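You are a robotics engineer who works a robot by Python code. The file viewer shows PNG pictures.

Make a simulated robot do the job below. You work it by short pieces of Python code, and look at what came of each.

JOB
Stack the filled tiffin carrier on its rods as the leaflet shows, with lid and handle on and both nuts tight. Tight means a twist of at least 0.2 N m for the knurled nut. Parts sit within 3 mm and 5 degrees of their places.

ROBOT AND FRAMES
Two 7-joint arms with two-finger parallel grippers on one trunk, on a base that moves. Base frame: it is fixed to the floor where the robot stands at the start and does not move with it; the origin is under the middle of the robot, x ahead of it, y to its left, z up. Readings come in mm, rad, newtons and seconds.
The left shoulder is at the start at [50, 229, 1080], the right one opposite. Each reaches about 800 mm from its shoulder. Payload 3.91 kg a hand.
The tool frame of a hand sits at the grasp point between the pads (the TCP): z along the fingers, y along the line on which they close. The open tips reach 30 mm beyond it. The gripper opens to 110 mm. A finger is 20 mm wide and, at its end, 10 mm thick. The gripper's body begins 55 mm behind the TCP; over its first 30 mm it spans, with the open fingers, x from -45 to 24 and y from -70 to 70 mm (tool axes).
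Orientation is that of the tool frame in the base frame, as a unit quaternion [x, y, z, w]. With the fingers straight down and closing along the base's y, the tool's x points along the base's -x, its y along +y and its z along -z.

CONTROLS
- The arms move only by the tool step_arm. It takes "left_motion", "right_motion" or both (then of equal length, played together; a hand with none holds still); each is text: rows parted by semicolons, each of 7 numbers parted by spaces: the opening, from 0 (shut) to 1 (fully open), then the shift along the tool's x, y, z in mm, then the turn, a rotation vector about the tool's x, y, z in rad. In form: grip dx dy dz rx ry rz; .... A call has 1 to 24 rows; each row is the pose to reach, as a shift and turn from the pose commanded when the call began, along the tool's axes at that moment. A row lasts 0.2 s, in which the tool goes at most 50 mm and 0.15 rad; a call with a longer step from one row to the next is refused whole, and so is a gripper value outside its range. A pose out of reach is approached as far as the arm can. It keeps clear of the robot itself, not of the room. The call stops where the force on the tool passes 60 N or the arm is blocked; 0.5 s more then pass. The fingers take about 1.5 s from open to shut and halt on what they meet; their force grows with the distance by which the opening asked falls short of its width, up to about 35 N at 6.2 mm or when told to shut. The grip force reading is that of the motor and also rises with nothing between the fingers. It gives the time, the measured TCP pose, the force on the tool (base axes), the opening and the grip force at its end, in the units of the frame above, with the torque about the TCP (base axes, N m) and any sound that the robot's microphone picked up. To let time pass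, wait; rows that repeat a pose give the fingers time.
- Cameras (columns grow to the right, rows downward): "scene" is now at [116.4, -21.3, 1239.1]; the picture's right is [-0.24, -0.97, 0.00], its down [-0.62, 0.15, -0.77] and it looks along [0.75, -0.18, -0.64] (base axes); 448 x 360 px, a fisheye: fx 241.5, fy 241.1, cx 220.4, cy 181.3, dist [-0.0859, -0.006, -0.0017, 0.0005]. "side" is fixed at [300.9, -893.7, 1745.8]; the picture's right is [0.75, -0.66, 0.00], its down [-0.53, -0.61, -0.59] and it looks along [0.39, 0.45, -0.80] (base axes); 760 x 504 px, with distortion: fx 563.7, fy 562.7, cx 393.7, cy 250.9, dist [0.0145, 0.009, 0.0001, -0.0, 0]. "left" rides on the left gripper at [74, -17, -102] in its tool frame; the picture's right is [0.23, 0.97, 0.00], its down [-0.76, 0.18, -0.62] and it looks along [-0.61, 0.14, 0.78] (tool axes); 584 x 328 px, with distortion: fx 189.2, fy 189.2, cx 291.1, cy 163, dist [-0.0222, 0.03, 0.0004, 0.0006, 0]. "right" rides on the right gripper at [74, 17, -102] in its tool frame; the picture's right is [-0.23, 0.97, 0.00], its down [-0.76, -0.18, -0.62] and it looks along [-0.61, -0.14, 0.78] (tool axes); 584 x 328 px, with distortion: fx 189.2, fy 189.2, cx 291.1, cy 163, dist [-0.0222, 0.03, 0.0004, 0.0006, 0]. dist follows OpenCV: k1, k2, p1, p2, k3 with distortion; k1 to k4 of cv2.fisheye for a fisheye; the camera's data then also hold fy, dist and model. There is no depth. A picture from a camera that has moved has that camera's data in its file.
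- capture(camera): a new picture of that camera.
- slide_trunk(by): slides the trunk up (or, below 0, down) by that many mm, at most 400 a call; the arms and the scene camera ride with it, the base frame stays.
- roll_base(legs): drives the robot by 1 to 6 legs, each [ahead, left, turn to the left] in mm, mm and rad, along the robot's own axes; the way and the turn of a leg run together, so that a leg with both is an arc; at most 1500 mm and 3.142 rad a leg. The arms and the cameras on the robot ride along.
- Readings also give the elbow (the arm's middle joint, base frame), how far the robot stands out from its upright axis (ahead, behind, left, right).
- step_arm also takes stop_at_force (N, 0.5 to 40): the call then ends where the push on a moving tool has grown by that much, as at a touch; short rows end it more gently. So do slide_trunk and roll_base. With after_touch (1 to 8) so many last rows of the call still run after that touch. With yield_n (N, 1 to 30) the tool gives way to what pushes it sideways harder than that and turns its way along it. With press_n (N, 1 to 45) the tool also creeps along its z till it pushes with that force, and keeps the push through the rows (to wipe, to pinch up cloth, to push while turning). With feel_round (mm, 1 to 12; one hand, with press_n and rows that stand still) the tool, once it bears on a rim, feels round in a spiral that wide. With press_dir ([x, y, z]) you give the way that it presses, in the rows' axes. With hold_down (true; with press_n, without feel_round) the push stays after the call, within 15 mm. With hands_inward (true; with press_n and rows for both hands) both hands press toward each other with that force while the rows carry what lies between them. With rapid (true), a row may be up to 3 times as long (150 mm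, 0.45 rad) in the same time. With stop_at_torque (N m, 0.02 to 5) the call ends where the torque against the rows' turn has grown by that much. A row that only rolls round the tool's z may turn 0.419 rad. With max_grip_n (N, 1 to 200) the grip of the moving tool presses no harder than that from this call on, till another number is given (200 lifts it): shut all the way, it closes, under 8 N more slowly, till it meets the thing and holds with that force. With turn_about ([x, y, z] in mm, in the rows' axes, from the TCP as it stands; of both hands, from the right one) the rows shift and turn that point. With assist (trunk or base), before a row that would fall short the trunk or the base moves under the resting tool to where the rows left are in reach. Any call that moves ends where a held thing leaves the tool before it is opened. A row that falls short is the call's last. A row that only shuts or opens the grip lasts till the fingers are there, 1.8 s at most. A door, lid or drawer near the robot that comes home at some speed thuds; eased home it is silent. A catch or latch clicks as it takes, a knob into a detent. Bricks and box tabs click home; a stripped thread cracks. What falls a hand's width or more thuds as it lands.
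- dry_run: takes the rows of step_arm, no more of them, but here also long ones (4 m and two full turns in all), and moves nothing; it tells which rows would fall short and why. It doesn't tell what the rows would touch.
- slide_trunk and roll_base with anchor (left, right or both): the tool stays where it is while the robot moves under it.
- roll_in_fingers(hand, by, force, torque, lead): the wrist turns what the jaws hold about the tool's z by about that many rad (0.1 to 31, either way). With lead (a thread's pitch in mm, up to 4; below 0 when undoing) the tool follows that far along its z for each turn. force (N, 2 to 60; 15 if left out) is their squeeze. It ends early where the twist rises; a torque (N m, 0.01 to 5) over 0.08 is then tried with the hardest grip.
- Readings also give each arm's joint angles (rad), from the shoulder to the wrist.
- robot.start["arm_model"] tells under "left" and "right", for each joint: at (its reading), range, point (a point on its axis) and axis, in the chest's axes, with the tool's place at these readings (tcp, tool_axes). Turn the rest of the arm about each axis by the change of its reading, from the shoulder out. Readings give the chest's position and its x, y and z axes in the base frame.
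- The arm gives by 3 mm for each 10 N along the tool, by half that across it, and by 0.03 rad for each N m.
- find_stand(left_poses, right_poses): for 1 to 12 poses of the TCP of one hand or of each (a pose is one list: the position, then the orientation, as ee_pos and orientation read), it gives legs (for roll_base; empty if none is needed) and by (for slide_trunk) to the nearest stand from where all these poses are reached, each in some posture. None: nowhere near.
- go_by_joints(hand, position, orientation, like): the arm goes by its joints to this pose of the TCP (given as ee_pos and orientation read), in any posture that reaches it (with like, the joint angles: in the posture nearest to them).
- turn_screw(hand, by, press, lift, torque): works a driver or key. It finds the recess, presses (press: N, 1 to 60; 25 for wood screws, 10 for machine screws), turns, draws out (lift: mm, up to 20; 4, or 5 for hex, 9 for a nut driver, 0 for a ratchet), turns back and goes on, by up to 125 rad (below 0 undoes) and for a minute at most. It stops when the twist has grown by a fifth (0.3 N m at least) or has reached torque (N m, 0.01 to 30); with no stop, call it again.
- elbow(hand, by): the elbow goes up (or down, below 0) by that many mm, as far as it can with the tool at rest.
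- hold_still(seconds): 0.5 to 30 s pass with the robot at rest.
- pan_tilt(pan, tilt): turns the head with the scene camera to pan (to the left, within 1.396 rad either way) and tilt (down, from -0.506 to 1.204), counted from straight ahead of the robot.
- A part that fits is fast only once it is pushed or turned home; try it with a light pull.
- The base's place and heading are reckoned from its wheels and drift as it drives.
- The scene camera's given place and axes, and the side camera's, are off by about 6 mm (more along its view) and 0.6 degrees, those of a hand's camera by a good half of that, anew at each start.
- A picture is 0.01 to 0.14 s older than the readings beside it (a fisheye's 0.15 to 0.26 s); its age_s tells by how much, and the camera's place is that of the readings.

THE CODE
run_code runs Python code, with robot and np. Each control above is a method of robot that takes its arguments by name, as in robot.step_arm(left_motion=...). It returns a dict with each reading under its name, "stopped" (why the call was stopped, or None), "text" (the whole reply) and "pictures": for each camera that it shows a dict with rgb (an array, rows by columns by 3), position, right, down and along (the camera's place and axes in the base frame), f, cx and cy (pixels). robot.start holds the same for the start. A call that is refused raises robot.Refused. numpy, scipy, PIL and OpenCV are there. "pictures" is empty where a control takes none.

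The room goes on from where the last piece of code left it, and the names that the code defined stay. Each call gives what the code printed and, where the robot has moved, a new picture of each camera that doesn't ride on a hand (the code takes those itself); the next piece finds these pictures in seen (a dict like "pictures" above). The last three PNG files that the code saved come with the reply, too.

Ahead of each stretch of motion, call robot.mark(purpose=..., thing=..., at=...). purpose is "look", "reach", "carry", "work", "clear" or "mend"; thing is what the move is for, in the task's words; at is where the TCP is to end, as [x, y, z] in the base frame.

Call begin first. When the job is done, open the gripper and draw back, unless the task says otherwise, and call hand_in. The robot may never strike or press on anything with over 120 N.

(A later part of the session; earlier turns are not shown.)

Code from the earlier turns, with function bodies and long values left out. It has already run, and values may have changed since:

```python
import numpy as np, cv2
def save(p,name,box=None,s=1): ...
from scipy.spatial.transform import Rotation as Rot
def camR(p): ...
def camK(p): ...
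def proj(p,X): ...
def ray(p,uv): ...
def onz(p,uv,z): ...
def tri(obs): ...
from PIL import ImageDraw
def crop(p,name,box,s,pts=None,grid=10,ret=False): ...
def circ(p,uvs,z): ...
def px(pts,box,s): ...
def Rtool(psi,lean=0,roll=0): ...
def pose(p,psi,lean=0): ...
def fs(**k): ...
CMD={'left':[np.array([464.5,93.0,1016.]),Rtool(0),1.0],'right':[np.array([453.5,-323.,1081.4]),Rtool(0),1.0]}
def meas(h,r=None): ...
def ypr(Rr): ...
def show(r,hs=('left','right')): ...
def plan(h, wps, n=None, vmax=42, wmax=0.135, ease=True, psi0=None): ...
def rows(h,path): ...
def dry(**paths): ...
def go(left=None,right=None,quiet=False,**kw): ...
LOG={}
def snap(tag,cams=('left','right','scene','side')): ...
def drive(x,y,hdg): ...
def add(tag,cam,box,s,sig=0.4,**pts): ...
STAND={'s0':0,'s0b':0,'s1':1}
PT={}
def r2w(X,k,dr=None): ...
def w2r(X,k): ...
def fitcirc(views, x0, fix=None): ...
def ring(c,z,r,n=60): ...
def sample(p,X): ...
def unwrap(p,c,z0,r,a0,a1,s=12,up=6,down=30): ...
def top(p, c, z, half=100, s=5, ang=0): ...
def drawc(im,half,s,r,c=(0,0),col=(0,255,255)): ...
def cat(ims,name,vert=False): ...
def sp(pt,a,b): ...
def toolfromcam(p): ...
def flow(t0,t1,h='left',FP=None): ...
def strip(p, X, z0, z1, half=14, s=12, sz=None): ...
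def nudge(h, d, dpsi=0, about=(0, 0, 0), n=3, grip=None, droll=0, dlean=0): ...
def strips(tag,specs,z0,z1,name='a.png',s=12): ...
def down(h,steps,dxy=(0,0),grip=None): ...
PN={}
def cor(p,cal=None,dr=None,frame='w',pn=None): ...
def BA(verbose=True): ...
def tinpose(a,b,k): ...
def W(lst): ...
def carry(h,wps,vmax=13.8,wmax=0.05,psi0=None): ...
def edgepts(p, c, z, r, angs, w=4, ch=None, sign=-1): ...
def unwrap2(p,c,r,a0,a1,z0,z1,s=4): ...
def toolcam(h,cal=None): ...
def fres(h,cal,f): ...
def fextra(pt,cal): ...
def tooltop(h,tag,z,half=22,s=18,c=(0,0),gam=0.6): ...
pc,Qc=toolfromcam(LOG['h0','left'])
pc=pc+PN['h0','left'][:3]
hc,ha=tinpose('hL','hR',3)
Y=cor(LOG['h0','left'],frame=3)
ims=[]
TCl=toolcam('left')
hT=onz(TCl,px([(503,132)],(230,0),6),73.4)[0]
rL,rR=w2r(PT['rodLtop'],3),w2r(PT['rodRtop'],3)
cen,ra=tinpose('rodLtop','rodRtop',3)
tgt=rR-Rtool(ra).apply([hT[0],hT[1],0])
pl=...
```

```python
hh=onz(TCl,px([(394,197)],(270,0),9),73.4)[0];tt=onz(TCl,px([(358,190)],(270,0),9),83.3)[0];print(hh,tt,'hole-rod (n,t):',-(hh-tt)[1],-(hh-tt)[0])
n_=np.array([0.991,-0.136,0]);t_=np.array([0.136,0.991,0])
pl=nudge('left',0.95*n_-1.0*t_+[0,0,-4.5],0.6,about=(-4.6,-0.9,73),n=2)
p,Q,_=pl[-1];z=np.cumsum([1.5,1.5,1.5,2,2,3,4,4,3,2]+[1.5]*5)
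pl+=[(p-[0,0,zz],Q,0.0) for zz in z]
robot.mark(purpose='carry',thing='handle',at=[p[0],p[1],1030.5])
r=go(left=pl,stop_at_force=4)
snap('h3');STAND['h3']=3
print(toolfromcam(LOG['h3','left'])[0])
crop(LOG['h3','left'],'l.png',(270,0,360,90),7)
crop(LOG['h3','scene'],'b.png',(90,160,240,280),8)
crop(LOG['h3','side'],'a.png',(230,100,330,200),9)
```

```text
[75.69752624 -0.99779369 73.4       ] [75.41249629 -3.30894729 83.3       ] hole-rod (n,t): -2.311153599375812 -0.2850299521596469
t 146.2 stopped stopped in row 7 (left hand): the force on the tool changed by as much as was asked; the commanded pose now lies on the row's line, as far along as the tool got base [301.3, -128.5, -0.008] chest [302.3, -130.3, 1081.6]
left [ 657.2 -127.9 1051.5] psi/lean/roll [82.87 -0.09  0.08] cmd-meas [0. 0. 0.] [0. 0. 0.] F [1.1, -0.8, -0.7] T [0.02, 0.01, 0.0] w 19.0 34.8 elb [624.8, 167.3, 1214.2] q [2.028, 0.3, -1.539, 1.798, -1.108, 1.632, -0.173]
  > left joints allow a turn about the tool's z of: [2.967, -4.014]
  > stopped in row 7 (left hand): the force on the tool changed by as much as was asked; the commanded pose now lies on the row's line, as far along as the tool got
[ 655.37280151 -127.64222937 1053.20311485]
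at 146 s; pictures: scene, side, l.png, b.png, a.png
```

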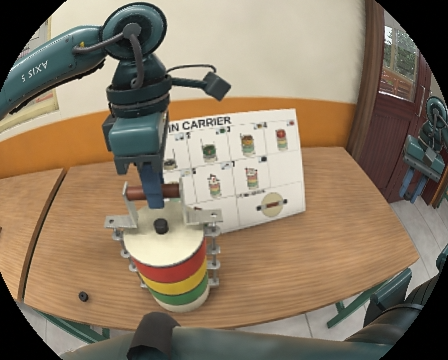

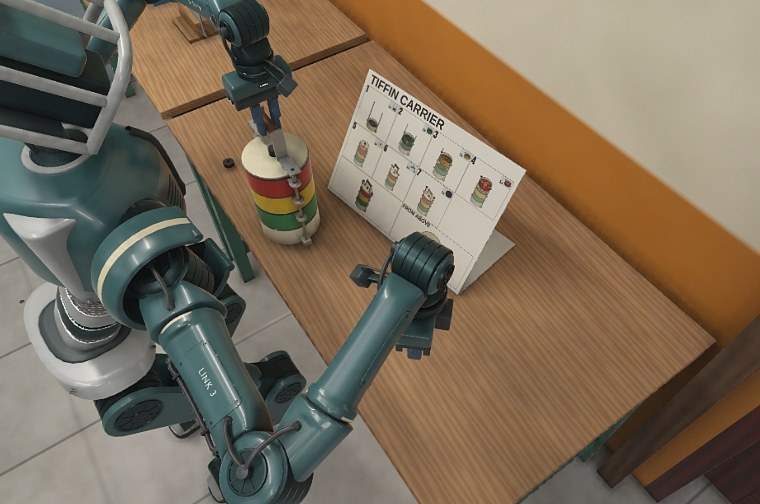

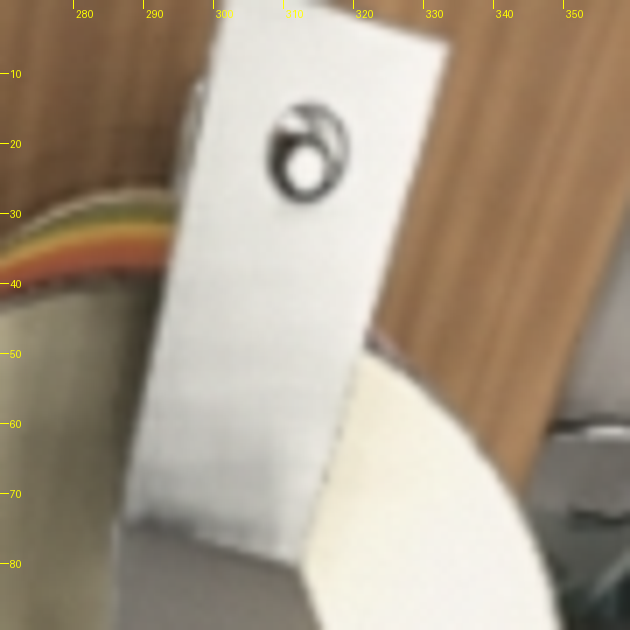

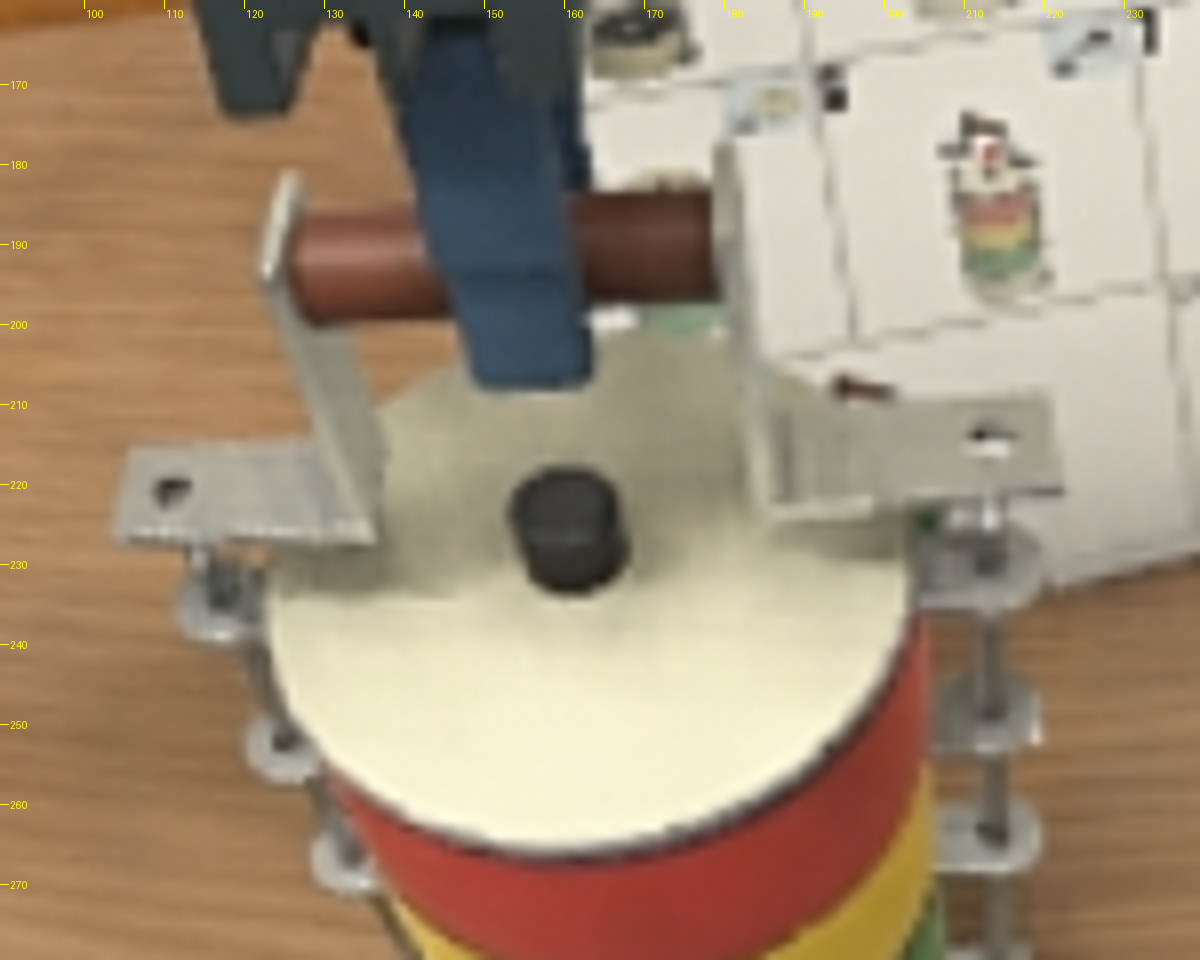

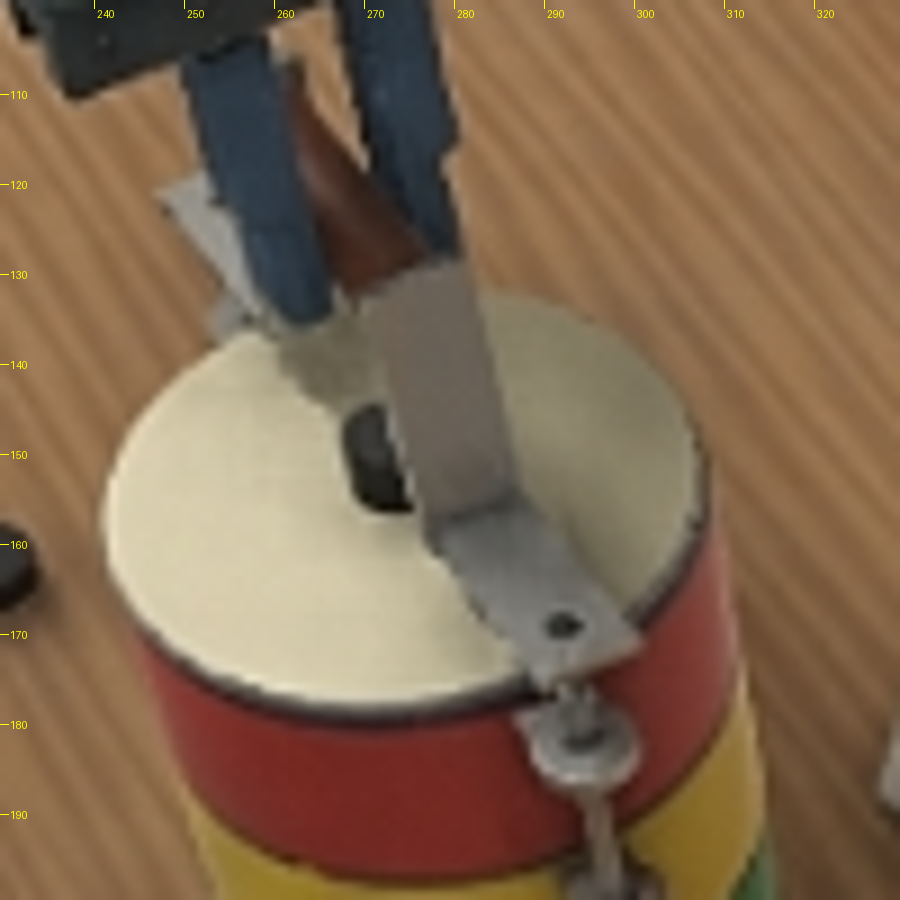

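```python
strips('h3',((rL,('s3:side','side','s3:scene','scene')),(rR,('side','scene'))),945,995,s=11)
im=tooltop('left','h3',75,half=14,s=25,c=hh[:2],gam=1.5);drawc(im,14,25,4.2);im.save('b.png')
ims=[]
for cn in('side','scene'):
    im=top(cor(LOG['h3',cn],frame=3),cen,979,100,5,ra).crop((400,0,600,1000));d=ImageDraw.Draw(im);d.line([(100,0),(100,1000)],fill=(0,255,255))
    for y in(500-401,500+401): d.line([(0,y),(200,y)],fill=(0,255,255))
    ims.append(im)
cat(ims,'c.png')
```

```text
side [ 0.92 -0.4 ]
side [ 0.92 -0.4 ]
scene [ 0.39 -0.92]
scene [ 0.39 -0.92]
side [ 0.89 -0.45]
scene [-0.21 -0.98]
at 146 s; pictures: a.png, b.png, c.png
```

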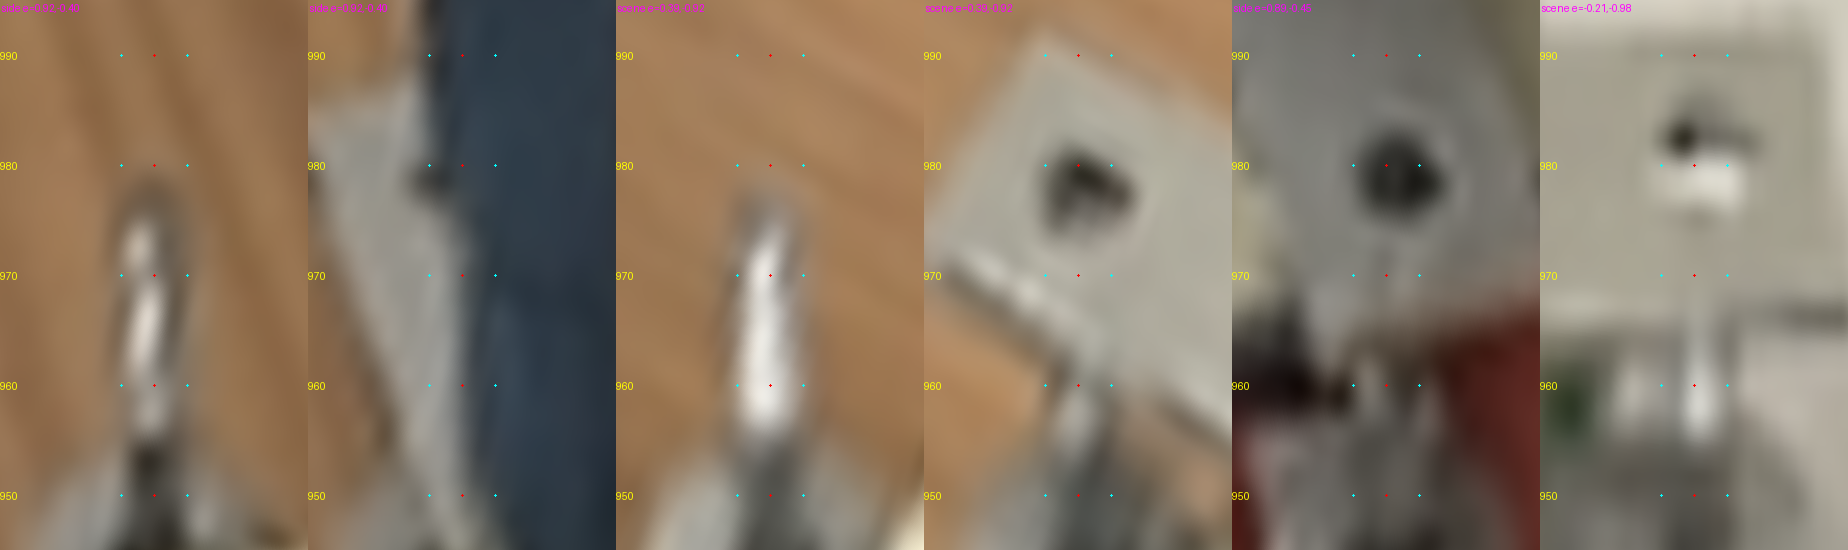

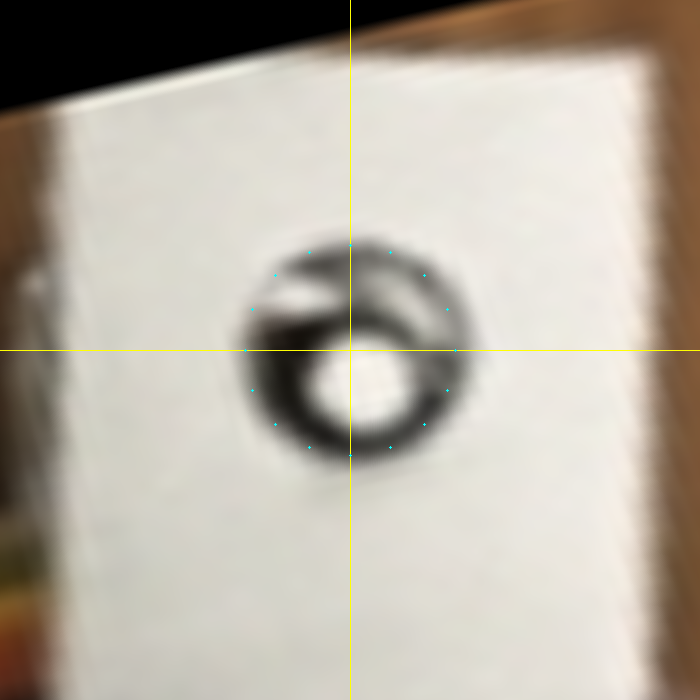

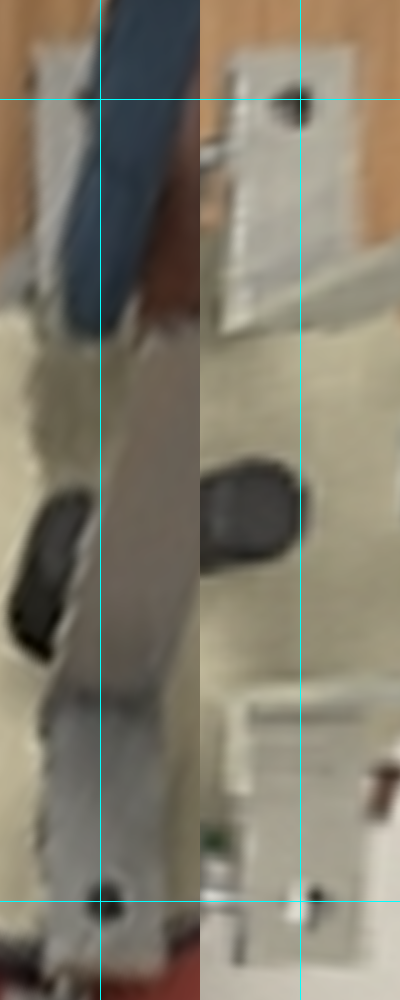

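```python
pl=nudge('left',0.55*n_+1.2*t_+[0,0,0.3],-0.45,about=(-4.6,-0.9,73),n=2)
p,Q,_=pl[-1];z=np.cumsum([1.2,1.5,1.5,2,3,4,3,2]+[1.5]*6)
pl+=[(p-[0,0,zz],Q,0.0) for zz in z]
robot.mark(purpose='carry',thing='handle',at=[p[0],p[1],1030.5])
r=go(left=pl,stop_at_force=4)
snap('h4');STAND['h4']=3
print(toolfromcam(LOG['h4','left'])[0])
im=tooltop('left','h4',73.4,half=14,s=25,c=hh[:2],gam=1.5);drawc(im,14,25,4.2);im.save('l.png')
crop(LOG['h4','scene'],'b.png',(90,160,240,280),8)
crop(LOG['h4','side'],'a.png',(230,100,330,200),9)
```

```text
t 149.7 stopped stopped in row 15 (left hand): the force on the tool changed by as much as was asked; the commanded pose now lies on the row's line, as far along as the tool got base [301.3, -128.5, -0.008] chest [302.2, -130.3, 1081.6]
left [ 657.8 -126.7 1031.6] psi/lean/roll [82.3  0.   0. ] cmd-meas [0. 0. 0.] [0. 0. 0.] F [-0.1, -0.3, 0.5] T [-0.03, 0.01, -0.02] w 19.0 35.1 elb [630.9, 171.8, 1207.5] q [1.993, 0.309, -1.562, 1.833, -1.148, 1.599, -0.168]
  > left joints allow a turn about the tool's z of: [2.967, -4.014]
  > stopped in row 15 (left hand): the force on the tool changed by as much as was asked; the commanded pose now lies on the row's line, as far along as the tool got
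[ 656.94005926 -126.68587877 1032.23310542]
at 150 s; pictures: scene, side, l.png, b.png, a.png
```

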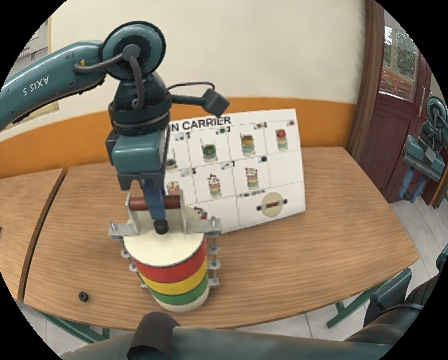

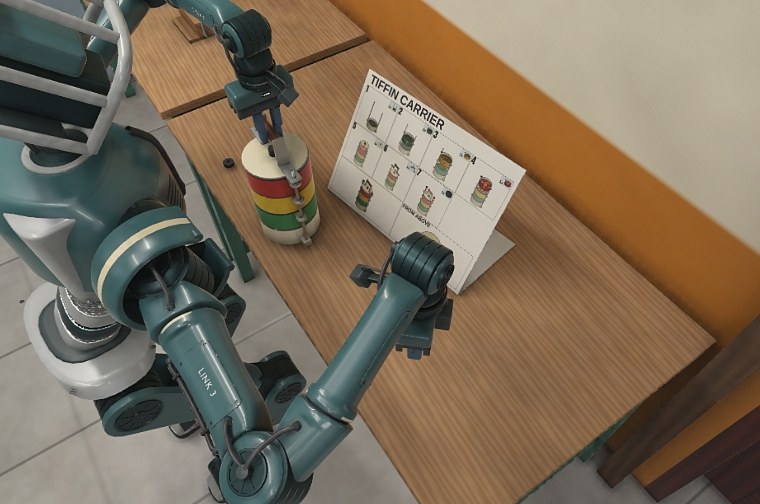

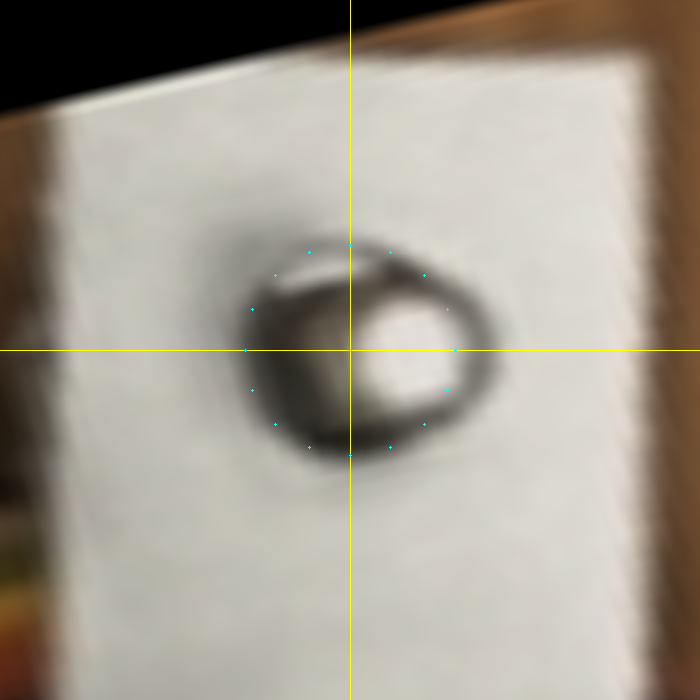

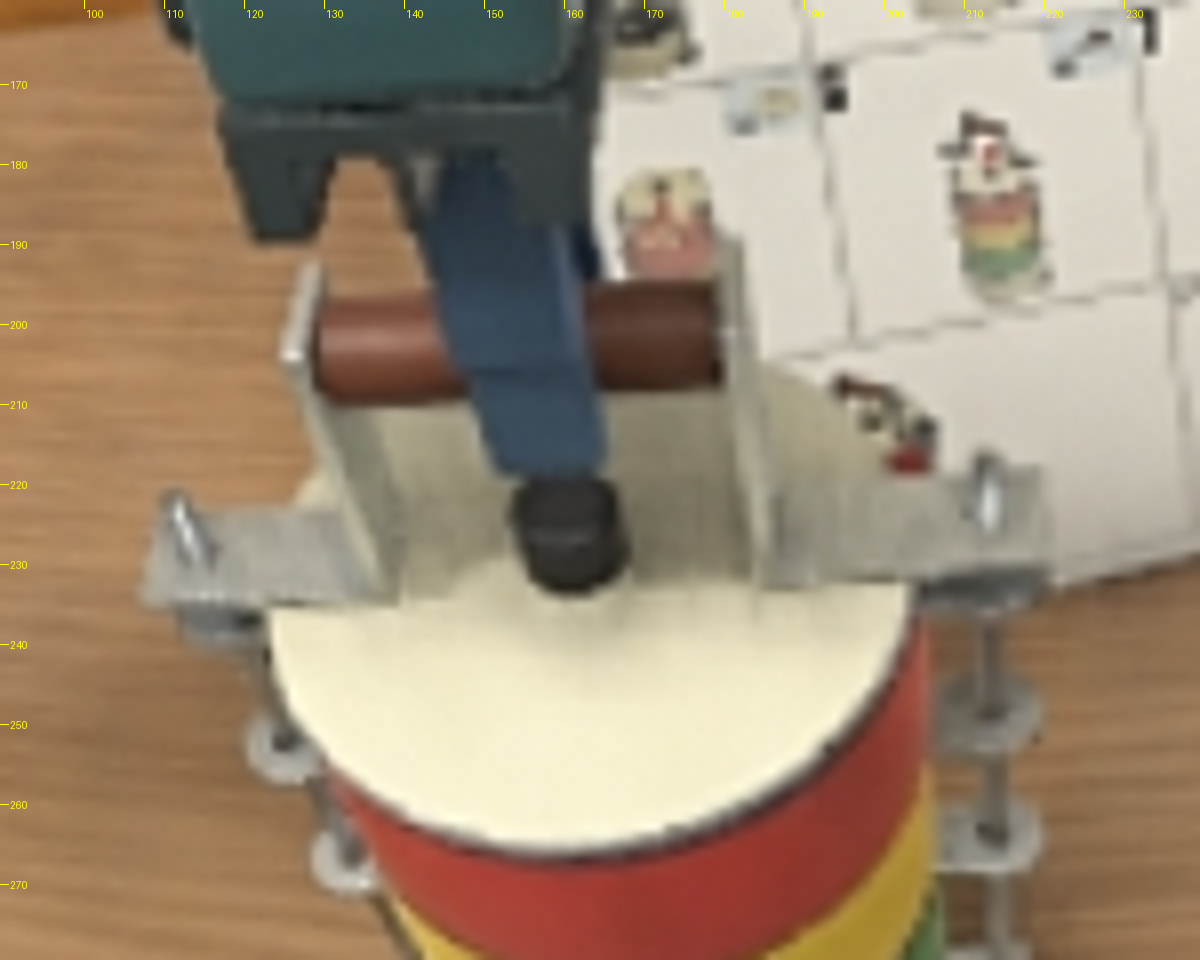

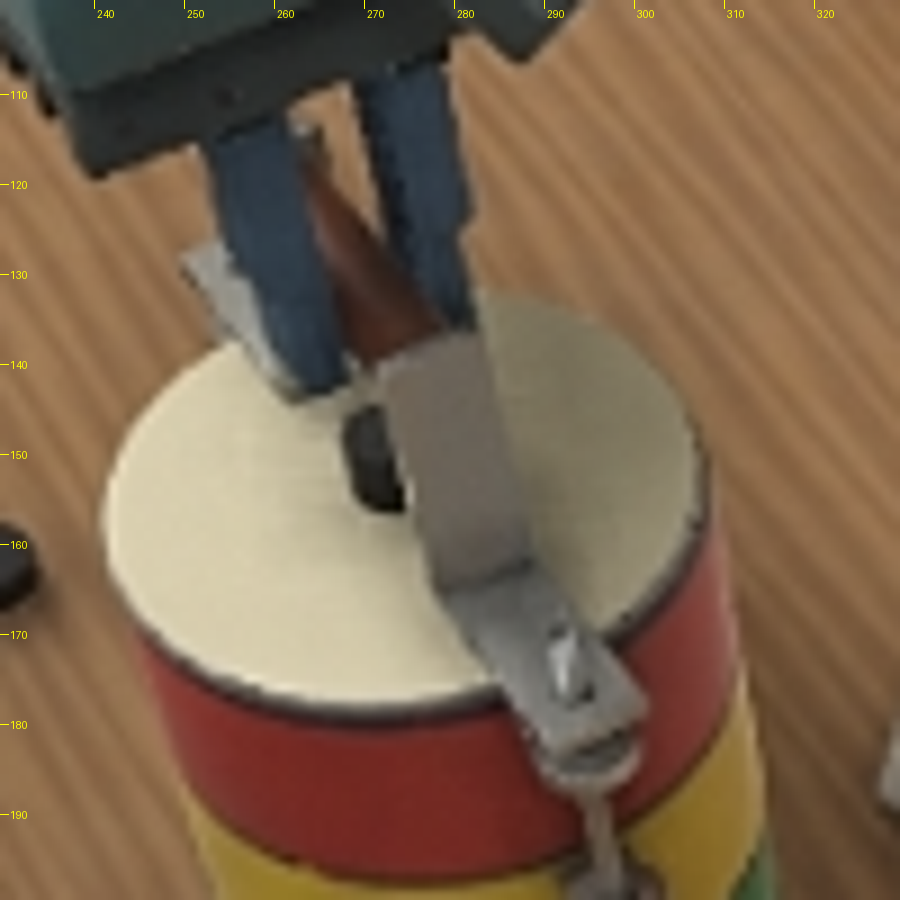

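```python
p,Q,_=CMD['left'];CMD['left'][2]=0.33
n1=w2r(PT['nut1'],3);print(n1)
pl=[(p,Q,0.33)]+plan('left',[([658,-122,1068],82.3,0,0,0.33),([658,0,1075],82.3,0,0,0.35),([650,105,980],82.3,0,0,0.36),([n1[0],n1[1],845],82.3,0,0,0.36)],n=21)
Qm=Rot.concatenate([toolfromcam(LOG['h4','right'])[1],meas('right')[1]]).mean()
CMD['right']=[(toolfromcam(LOG['h4','right'])[0]+meas('right')[0])/2,Qm,0.0]
tgt=[rR[0],rR[1],1042]
pr=plan('right',[([615,-420,1052],-10,0,0,0),([643,-240,1052],22,0,0,0),(tgt,25,0,0,0)],n=22)
print(np.linalg.norm(np.diff([p for p,_,_ in pr],axis=0),axis=1).max(), min(np.linalg.norm(a[0]-b[0]) for a,b in zip(pl,pr)))
robot.mark(purpose='carry',thing='knurled nut',at=tgt)
r=go(left=pl,right=pr)
snap('m0');STAND['m0']=3
crop(LOG['m0','right'],'r.png',(230,60,360,190),8)
crop(LOG['m0','left'],'l.png',(230,60,360,190),6)
strips('m0',((rR,('side','scene','right')),),950,1035,s=10)
```

```text
[647.99043507 127.55036616 752.87518867]
22.445407644716752 384.4052029668736
t 154.5 stopped None base [301.3, -128.5, -0.008] chest [302.8, -129.3, 1083.3]
left [649.2 126.1 844.8] psi/lean/roll [82.14  0.39  0.27] cmd-meas [-1.2  1.5  0.2] [0.42 0.22 0.17] F [0.7, 0.1, -0.2] T [0.0, -0.03, 0.02] w 39.7 0.0 elb [490.8, 376.8, 1082.4] q [1.611, 1.187, -1.796, 2.248, -1.677, 1.41, -0.632]
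right [ 646.2 -202.2 1042.8] psi/lean/roll [24.96 -0.1  -0.45] cmd-meas [ 1.1 -0.3 -0.8] [-0.45 -0.1   0.04] F [-0.4, 0.9, -0.7] T [0.0, 0.0, 0.0] w 25.8 35.0 elb [612.5, -493.5, 1179.2] q [1.906, 0.518, -1.422, 1.99, -1.171, 1.724, -2.056]
  > left joints allow a turn about the tool's z of: [2.269, -3.491]
  > right joints allow a turn about the tool's z of: [5.934, -1.047]
side [ 0.89 -0.45]
scene [-0.21 -0.98]
right [ 0.22 -0.98]
at 154 s; pictures: scene, side, r.png, l.png, a.png
```

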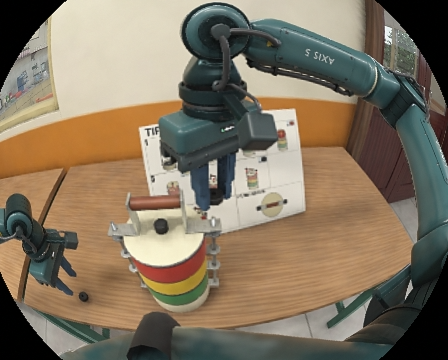

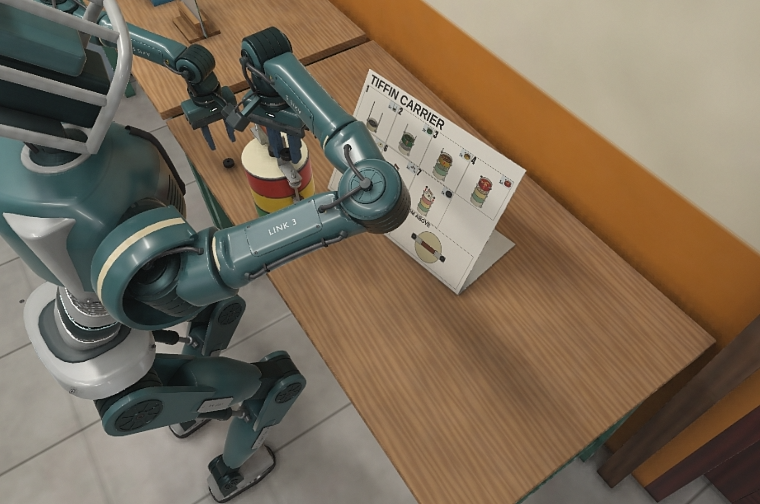

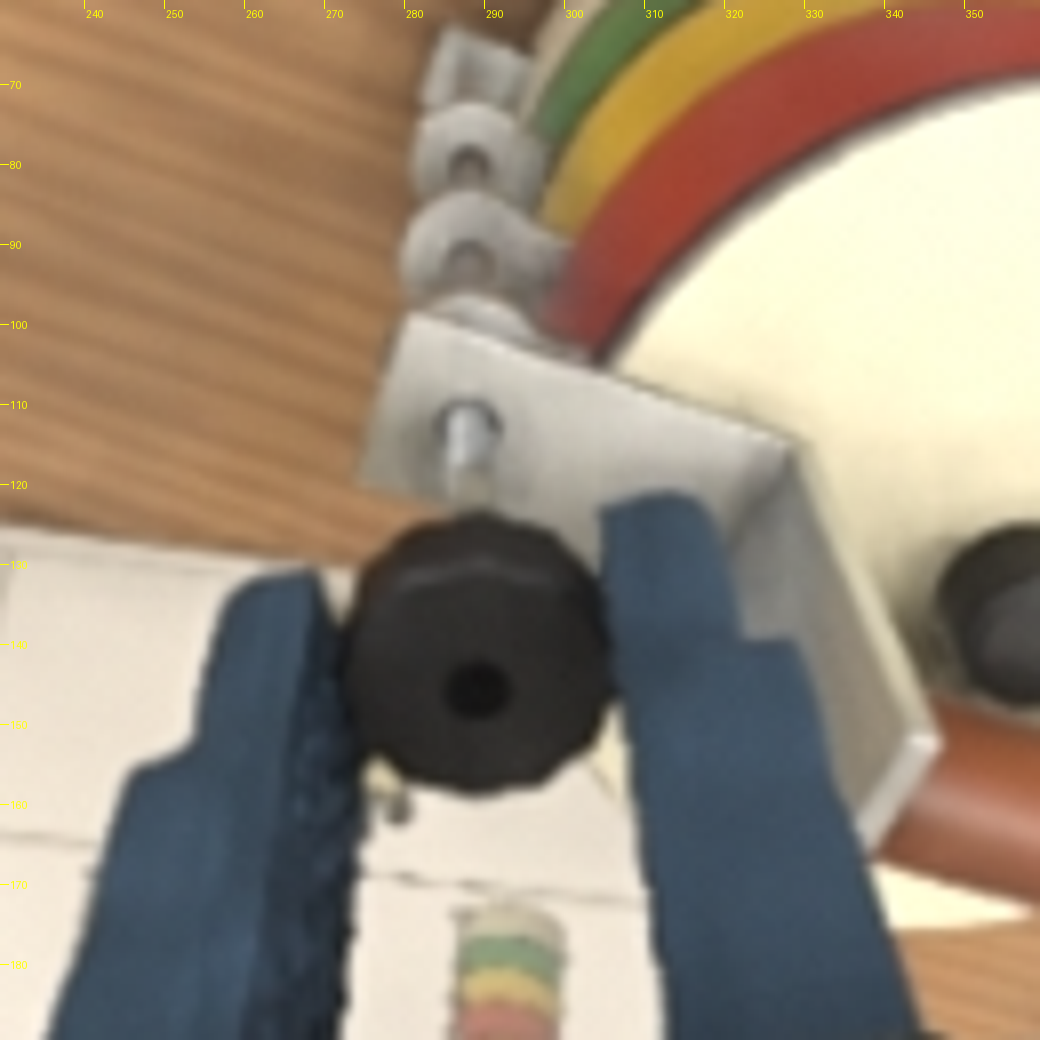

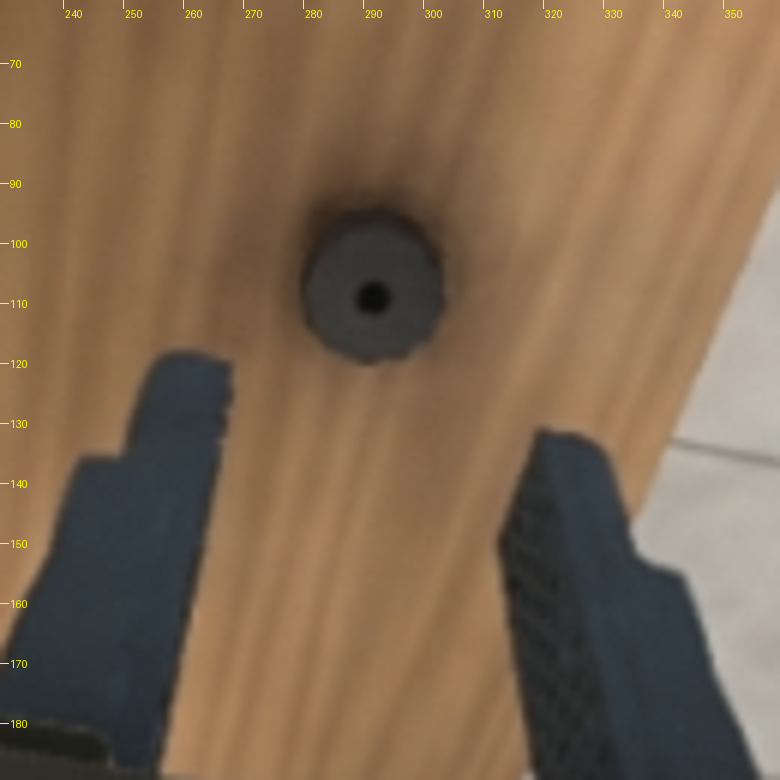

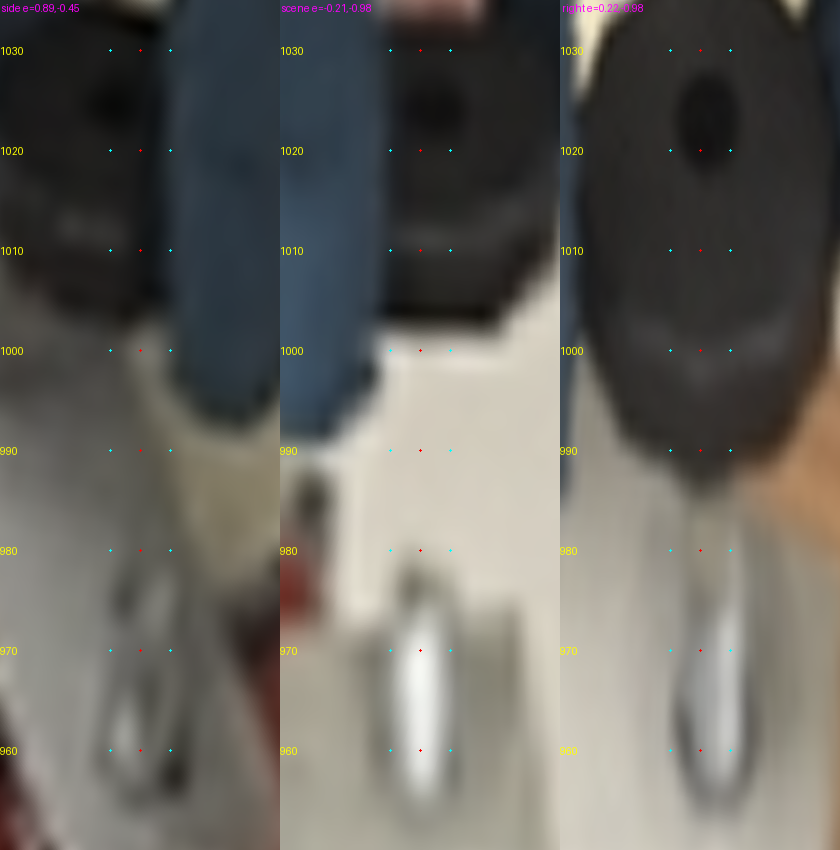

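```python
print(ypr(toolfromcam(LOG['m0','right'])[1]),toolfromcam(LOG['m0','right'])[0])
pl=nudge('right',[3.8,0.25,-29.5],0,about=(0,0,18),n=4,droll=0.4,dlean=0.1)
robot.mark(purpose='carry',thing='knurled nut',at=pl[-1][0].tolist())
r=go(right=pl)
snap('m1');STAND['m1']=3
print(ypr(toolfromcam(LOG['m1','right'])[1]),toolfromcam(LOG['m1','right'])[0])
strips('m1',((rR,('s3:side','side','scene','right')),),945,1010,s=14)
```

```text
[24.76 -0.08 -0.2 ] [ 646.30473274 -203.35579336 1042.05104725]
t 155.7 stopped None base [301.3, -128.5, -0.008] chest [302.9, -129.3, 1083.3]
right [ 649.9 -202.2 1013.4] psi/lean/roll [24.96 -0.04  0.36] cmd-meas [ 1.2  0.  -0.9] [-0.09  0.11  0.04] F [-0.6, -0.9, 0.3] T [0.02, -0.03, 0.0] w 25.8 34.6 elb [617.4, -494.0, 1165.2] q [1.855, 0.518, -1.463, 2.019, -1.244, 1.689, -2.049]
  > right joints allow a turn about the tool's z of: [5.76, -1.047]
[24.84 -0.08  0.6 ] [ 648.67398967 -202.85811309 1011.786862  ]
side [ 0.89 -0.45]
side [ 0.89 -0.45]
scene [-0.21 -0.98]
right [ 0.2  -0.98]
at 156 s; pictures: scene, side, a.png
```

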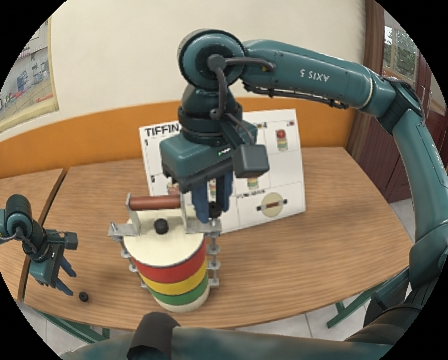

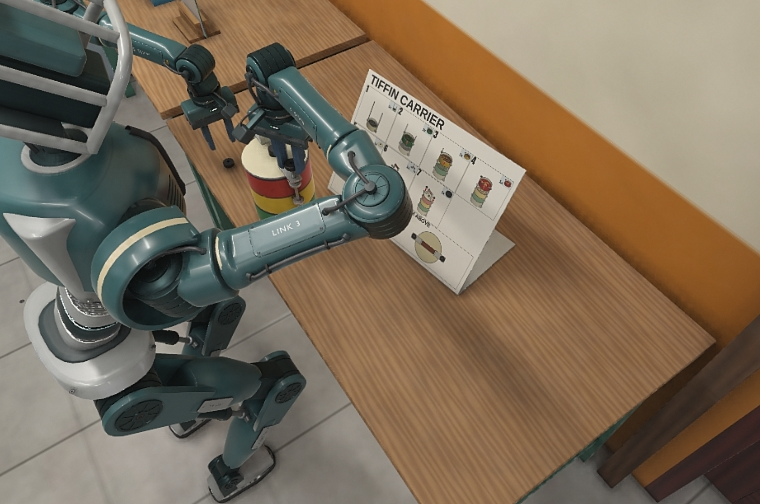

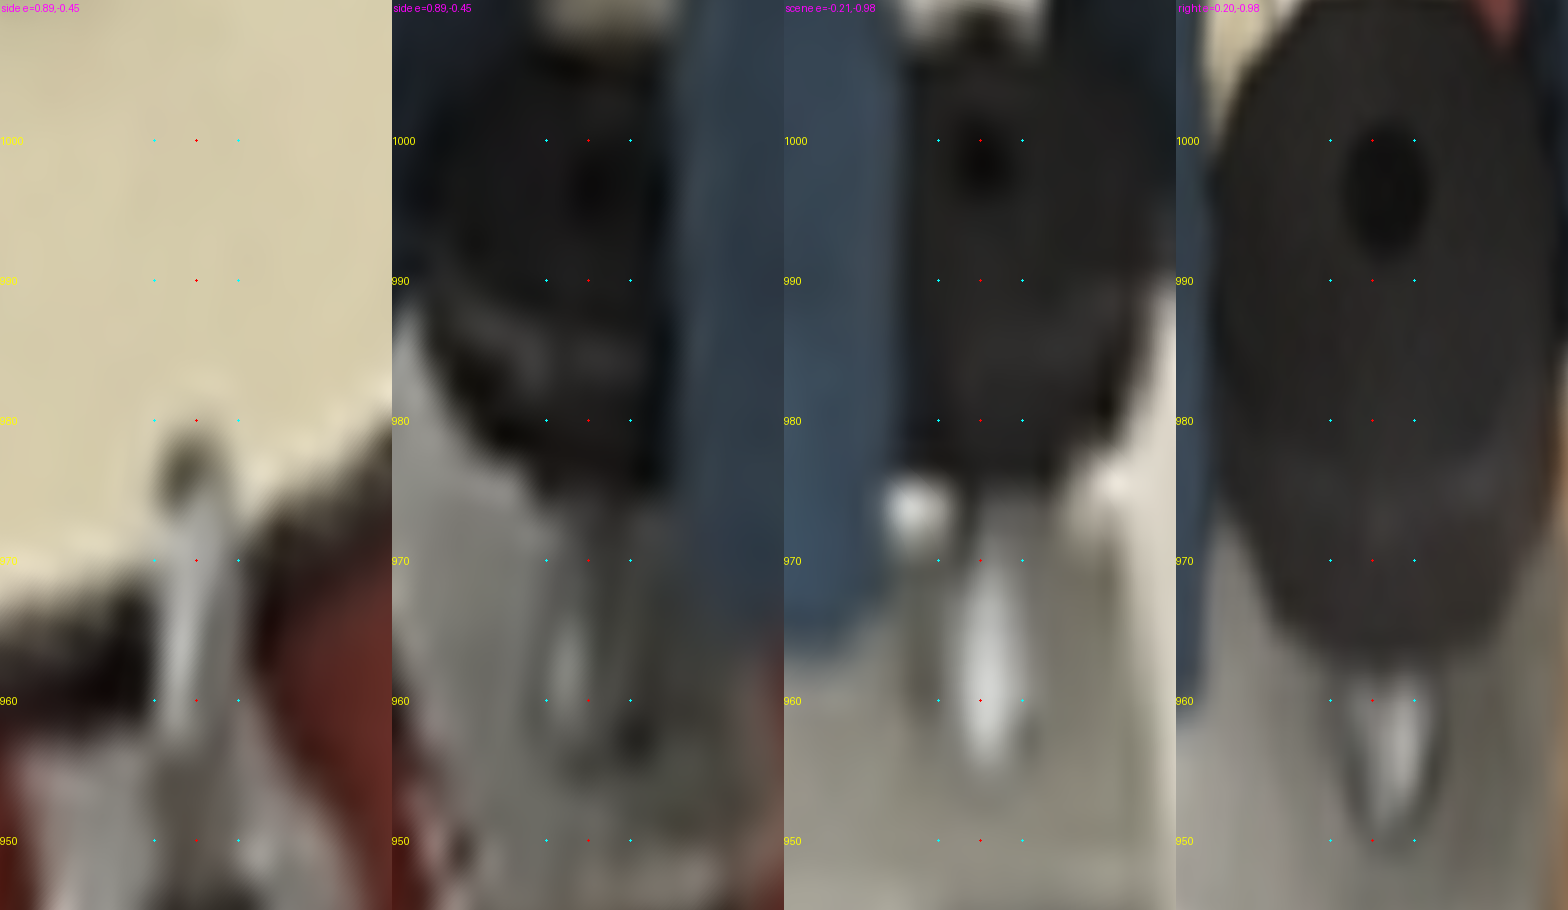

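```python
pl=nudge('right',[-0.3,0,-1.5],0,about=(0,0,25),n=1,droll=-0.2)
p,Q,_=pl[-1];pl+=[(p-[0,0,1.1*k],Q,0.0) for k in range(1,21)]
robot.mark(purpose='carry',thing='knurled nut',at=[p[0],p[1],1006])
r=go(right=pl,stop_at_force=4)
snap('m2');STAND['m2']=3
print(ypr(toolfromcam(LOG['m2','right'])[1]),toolfromcam(LOG['m2','right'])[0])
strips('m2',((rR,('side','scene','right')),),945,1010,s=14)
im=tooltop('right','m2',18.3);drawc(im,22,18,13);im.save('b.png')
```

```text
t 157.7 stopped stopped in row 8 (right hand): the force on the tool changed by as much as was asked; the commanded pose now lies on the row's line, as far along as the tool got base [301.3, -128.5, -0.008] chest [302.6, -129.3, 1083.3]
right [ 648.8 -201.6 1007.6] psi/lean/roll [24.96 -0.04  0.36] cmd-meas [0. 0. 0.] [0. 0. 0.] F [-1.6, 0.2, 0.6] T [0.02, 0.04, -0.04] w 25.8 35.2 elb [618.1, -496.8, 1159.0] q [1.845, 0.518, -1.466, 2.025, -1.253, 1.682, -2.047]
  > right joints allow a turn about the tool's z of: [5.76, -0.873]
  > stopped in row 8 (right hand): the force on the tool changed by as much as was asked; the commanded pose now lies on the row's line, as far along as the tool got
[24.92  0.05  0.55] [ 649.10676219 -201.85604697 1007.10550508]
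side [ 0.89 -0.45]
scene [-0.21 -0.98]
right [ 0.19 -0.98]
at 158 s; pictures: scene, side, a.png, b.png
```

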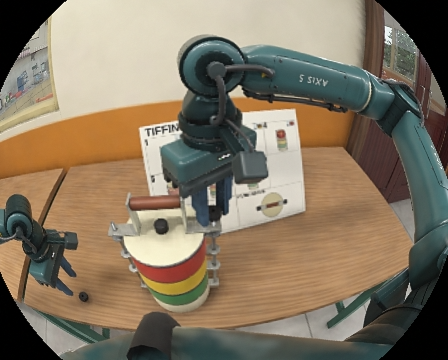

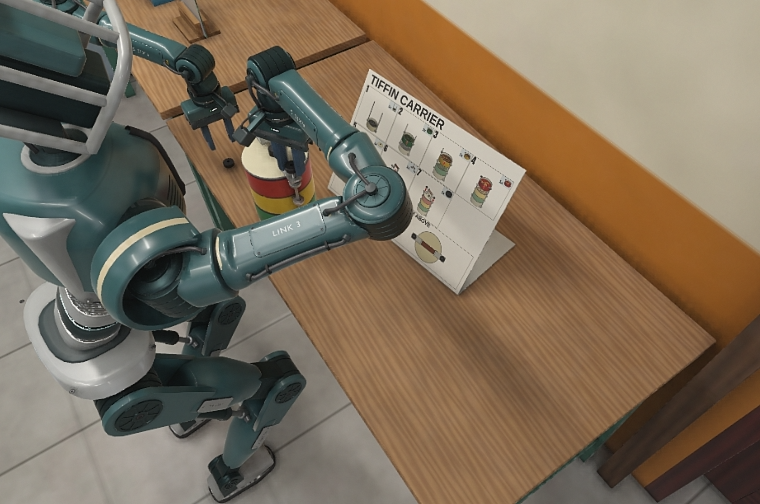

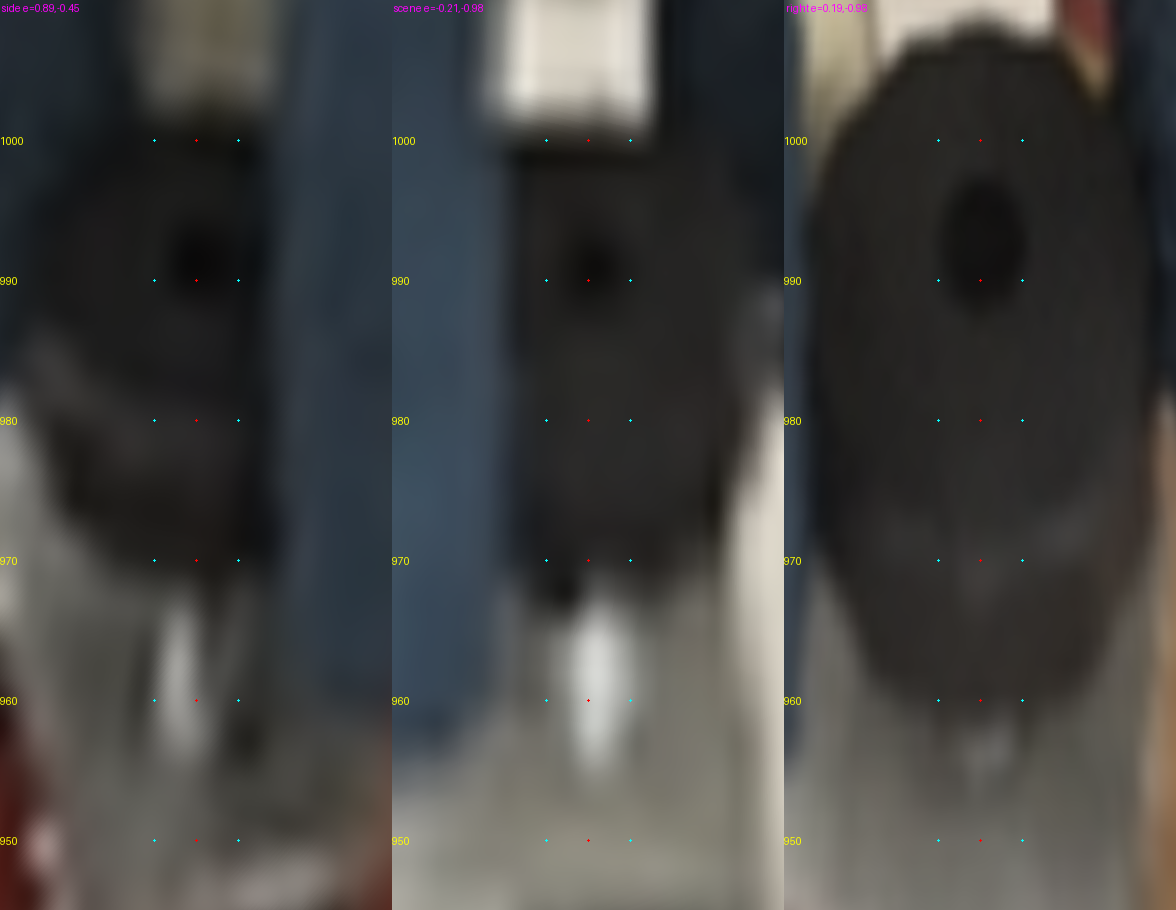

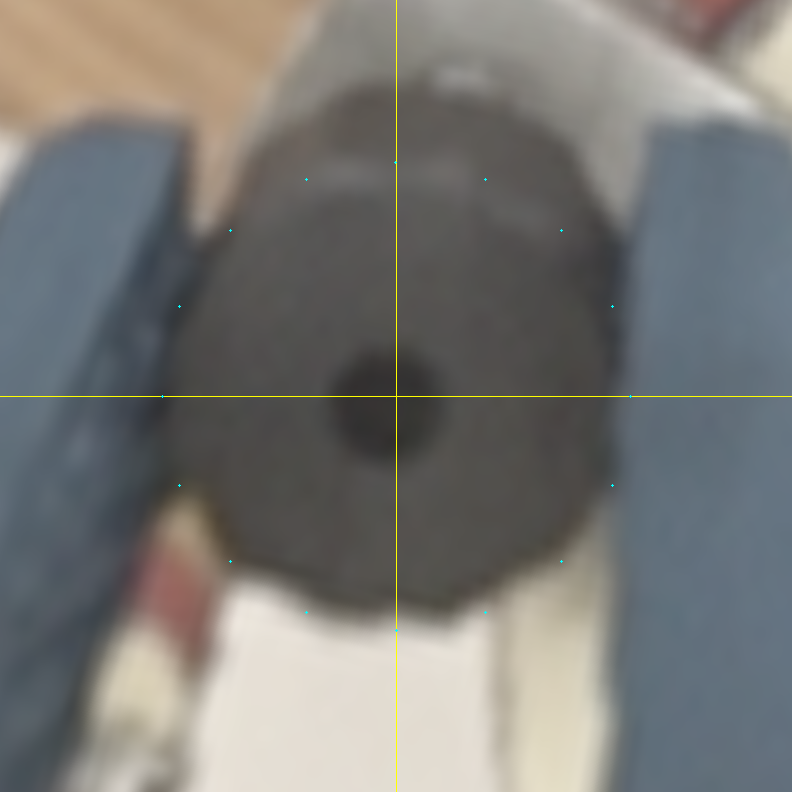

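```python
def spin(h,angs,grip,dz=None,**kw):
    dz=np.zeros(len(angs)) if dz is None else dz
    grip=np.broadcast_to(grip,len(angs))
    txt='; '.join('%.4f 0 0 %.3f 0 0 %.4f'%(g,z,a) for g,z,a in zip(grip,dz,angs))
    r=robot.step_arm(**{h+'_motion':txt},**kw)
    m,Q=meas(h,r);CMD[h]=[m,Q,float(grip[-1])];show(r,[h]);return r
robot.mark(purpose='work',thing='knurled nut',at=[649,-201.8,1006])
angs=np.cumsum([0,0.15,0.3]+[0.38]*12+[0.3,0.15])
r=spin('right',angs,0.0,press_n=4,stop_at_torque=0.25)
snap('m3');STAND['m3']=3
print(ypr(toolfromcam(LOG['m3','right'])[1]),toolfromcam(LOG['m3','right'])[0])
strips('m3',((rR,('side','scene','right')),),945,1010,s=14)
im=tooltop('right','m3',18.3);drawc(im,22,18,13);im.save('b.png')
```

```text
t 161.8 stopped None base [301.4, -128.5, -0.008] chest [302.8, -129.5, 1083.2]
right [ 651.  -202.1  994. ] psi/lean/roll [71.77  0.    0.  ] cmd-meas [0. 0. 0.] [0. 0. 0.] F [0.9, -1.8, 5.9] T [-0.09, 0.02, 0.02] w 25.8 35.0 elb [523.8, -438.7, 1326.9] q [2.553, 0.302, -2.272, 2.039, -0.747, 1.037, 3.03]
  > right joints allow a turn about the tool's z of: [0.349, -6.283]
[71.83 -0.05  0.16] [ 651.43182429 -202.98865736  994.11889186]
side [ 0.89 -0.45]
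scene [-0.2  -0.98]
right [ 0.88 -0.48]
at 162 s; pictures: scene, side, a.png, b.png
```

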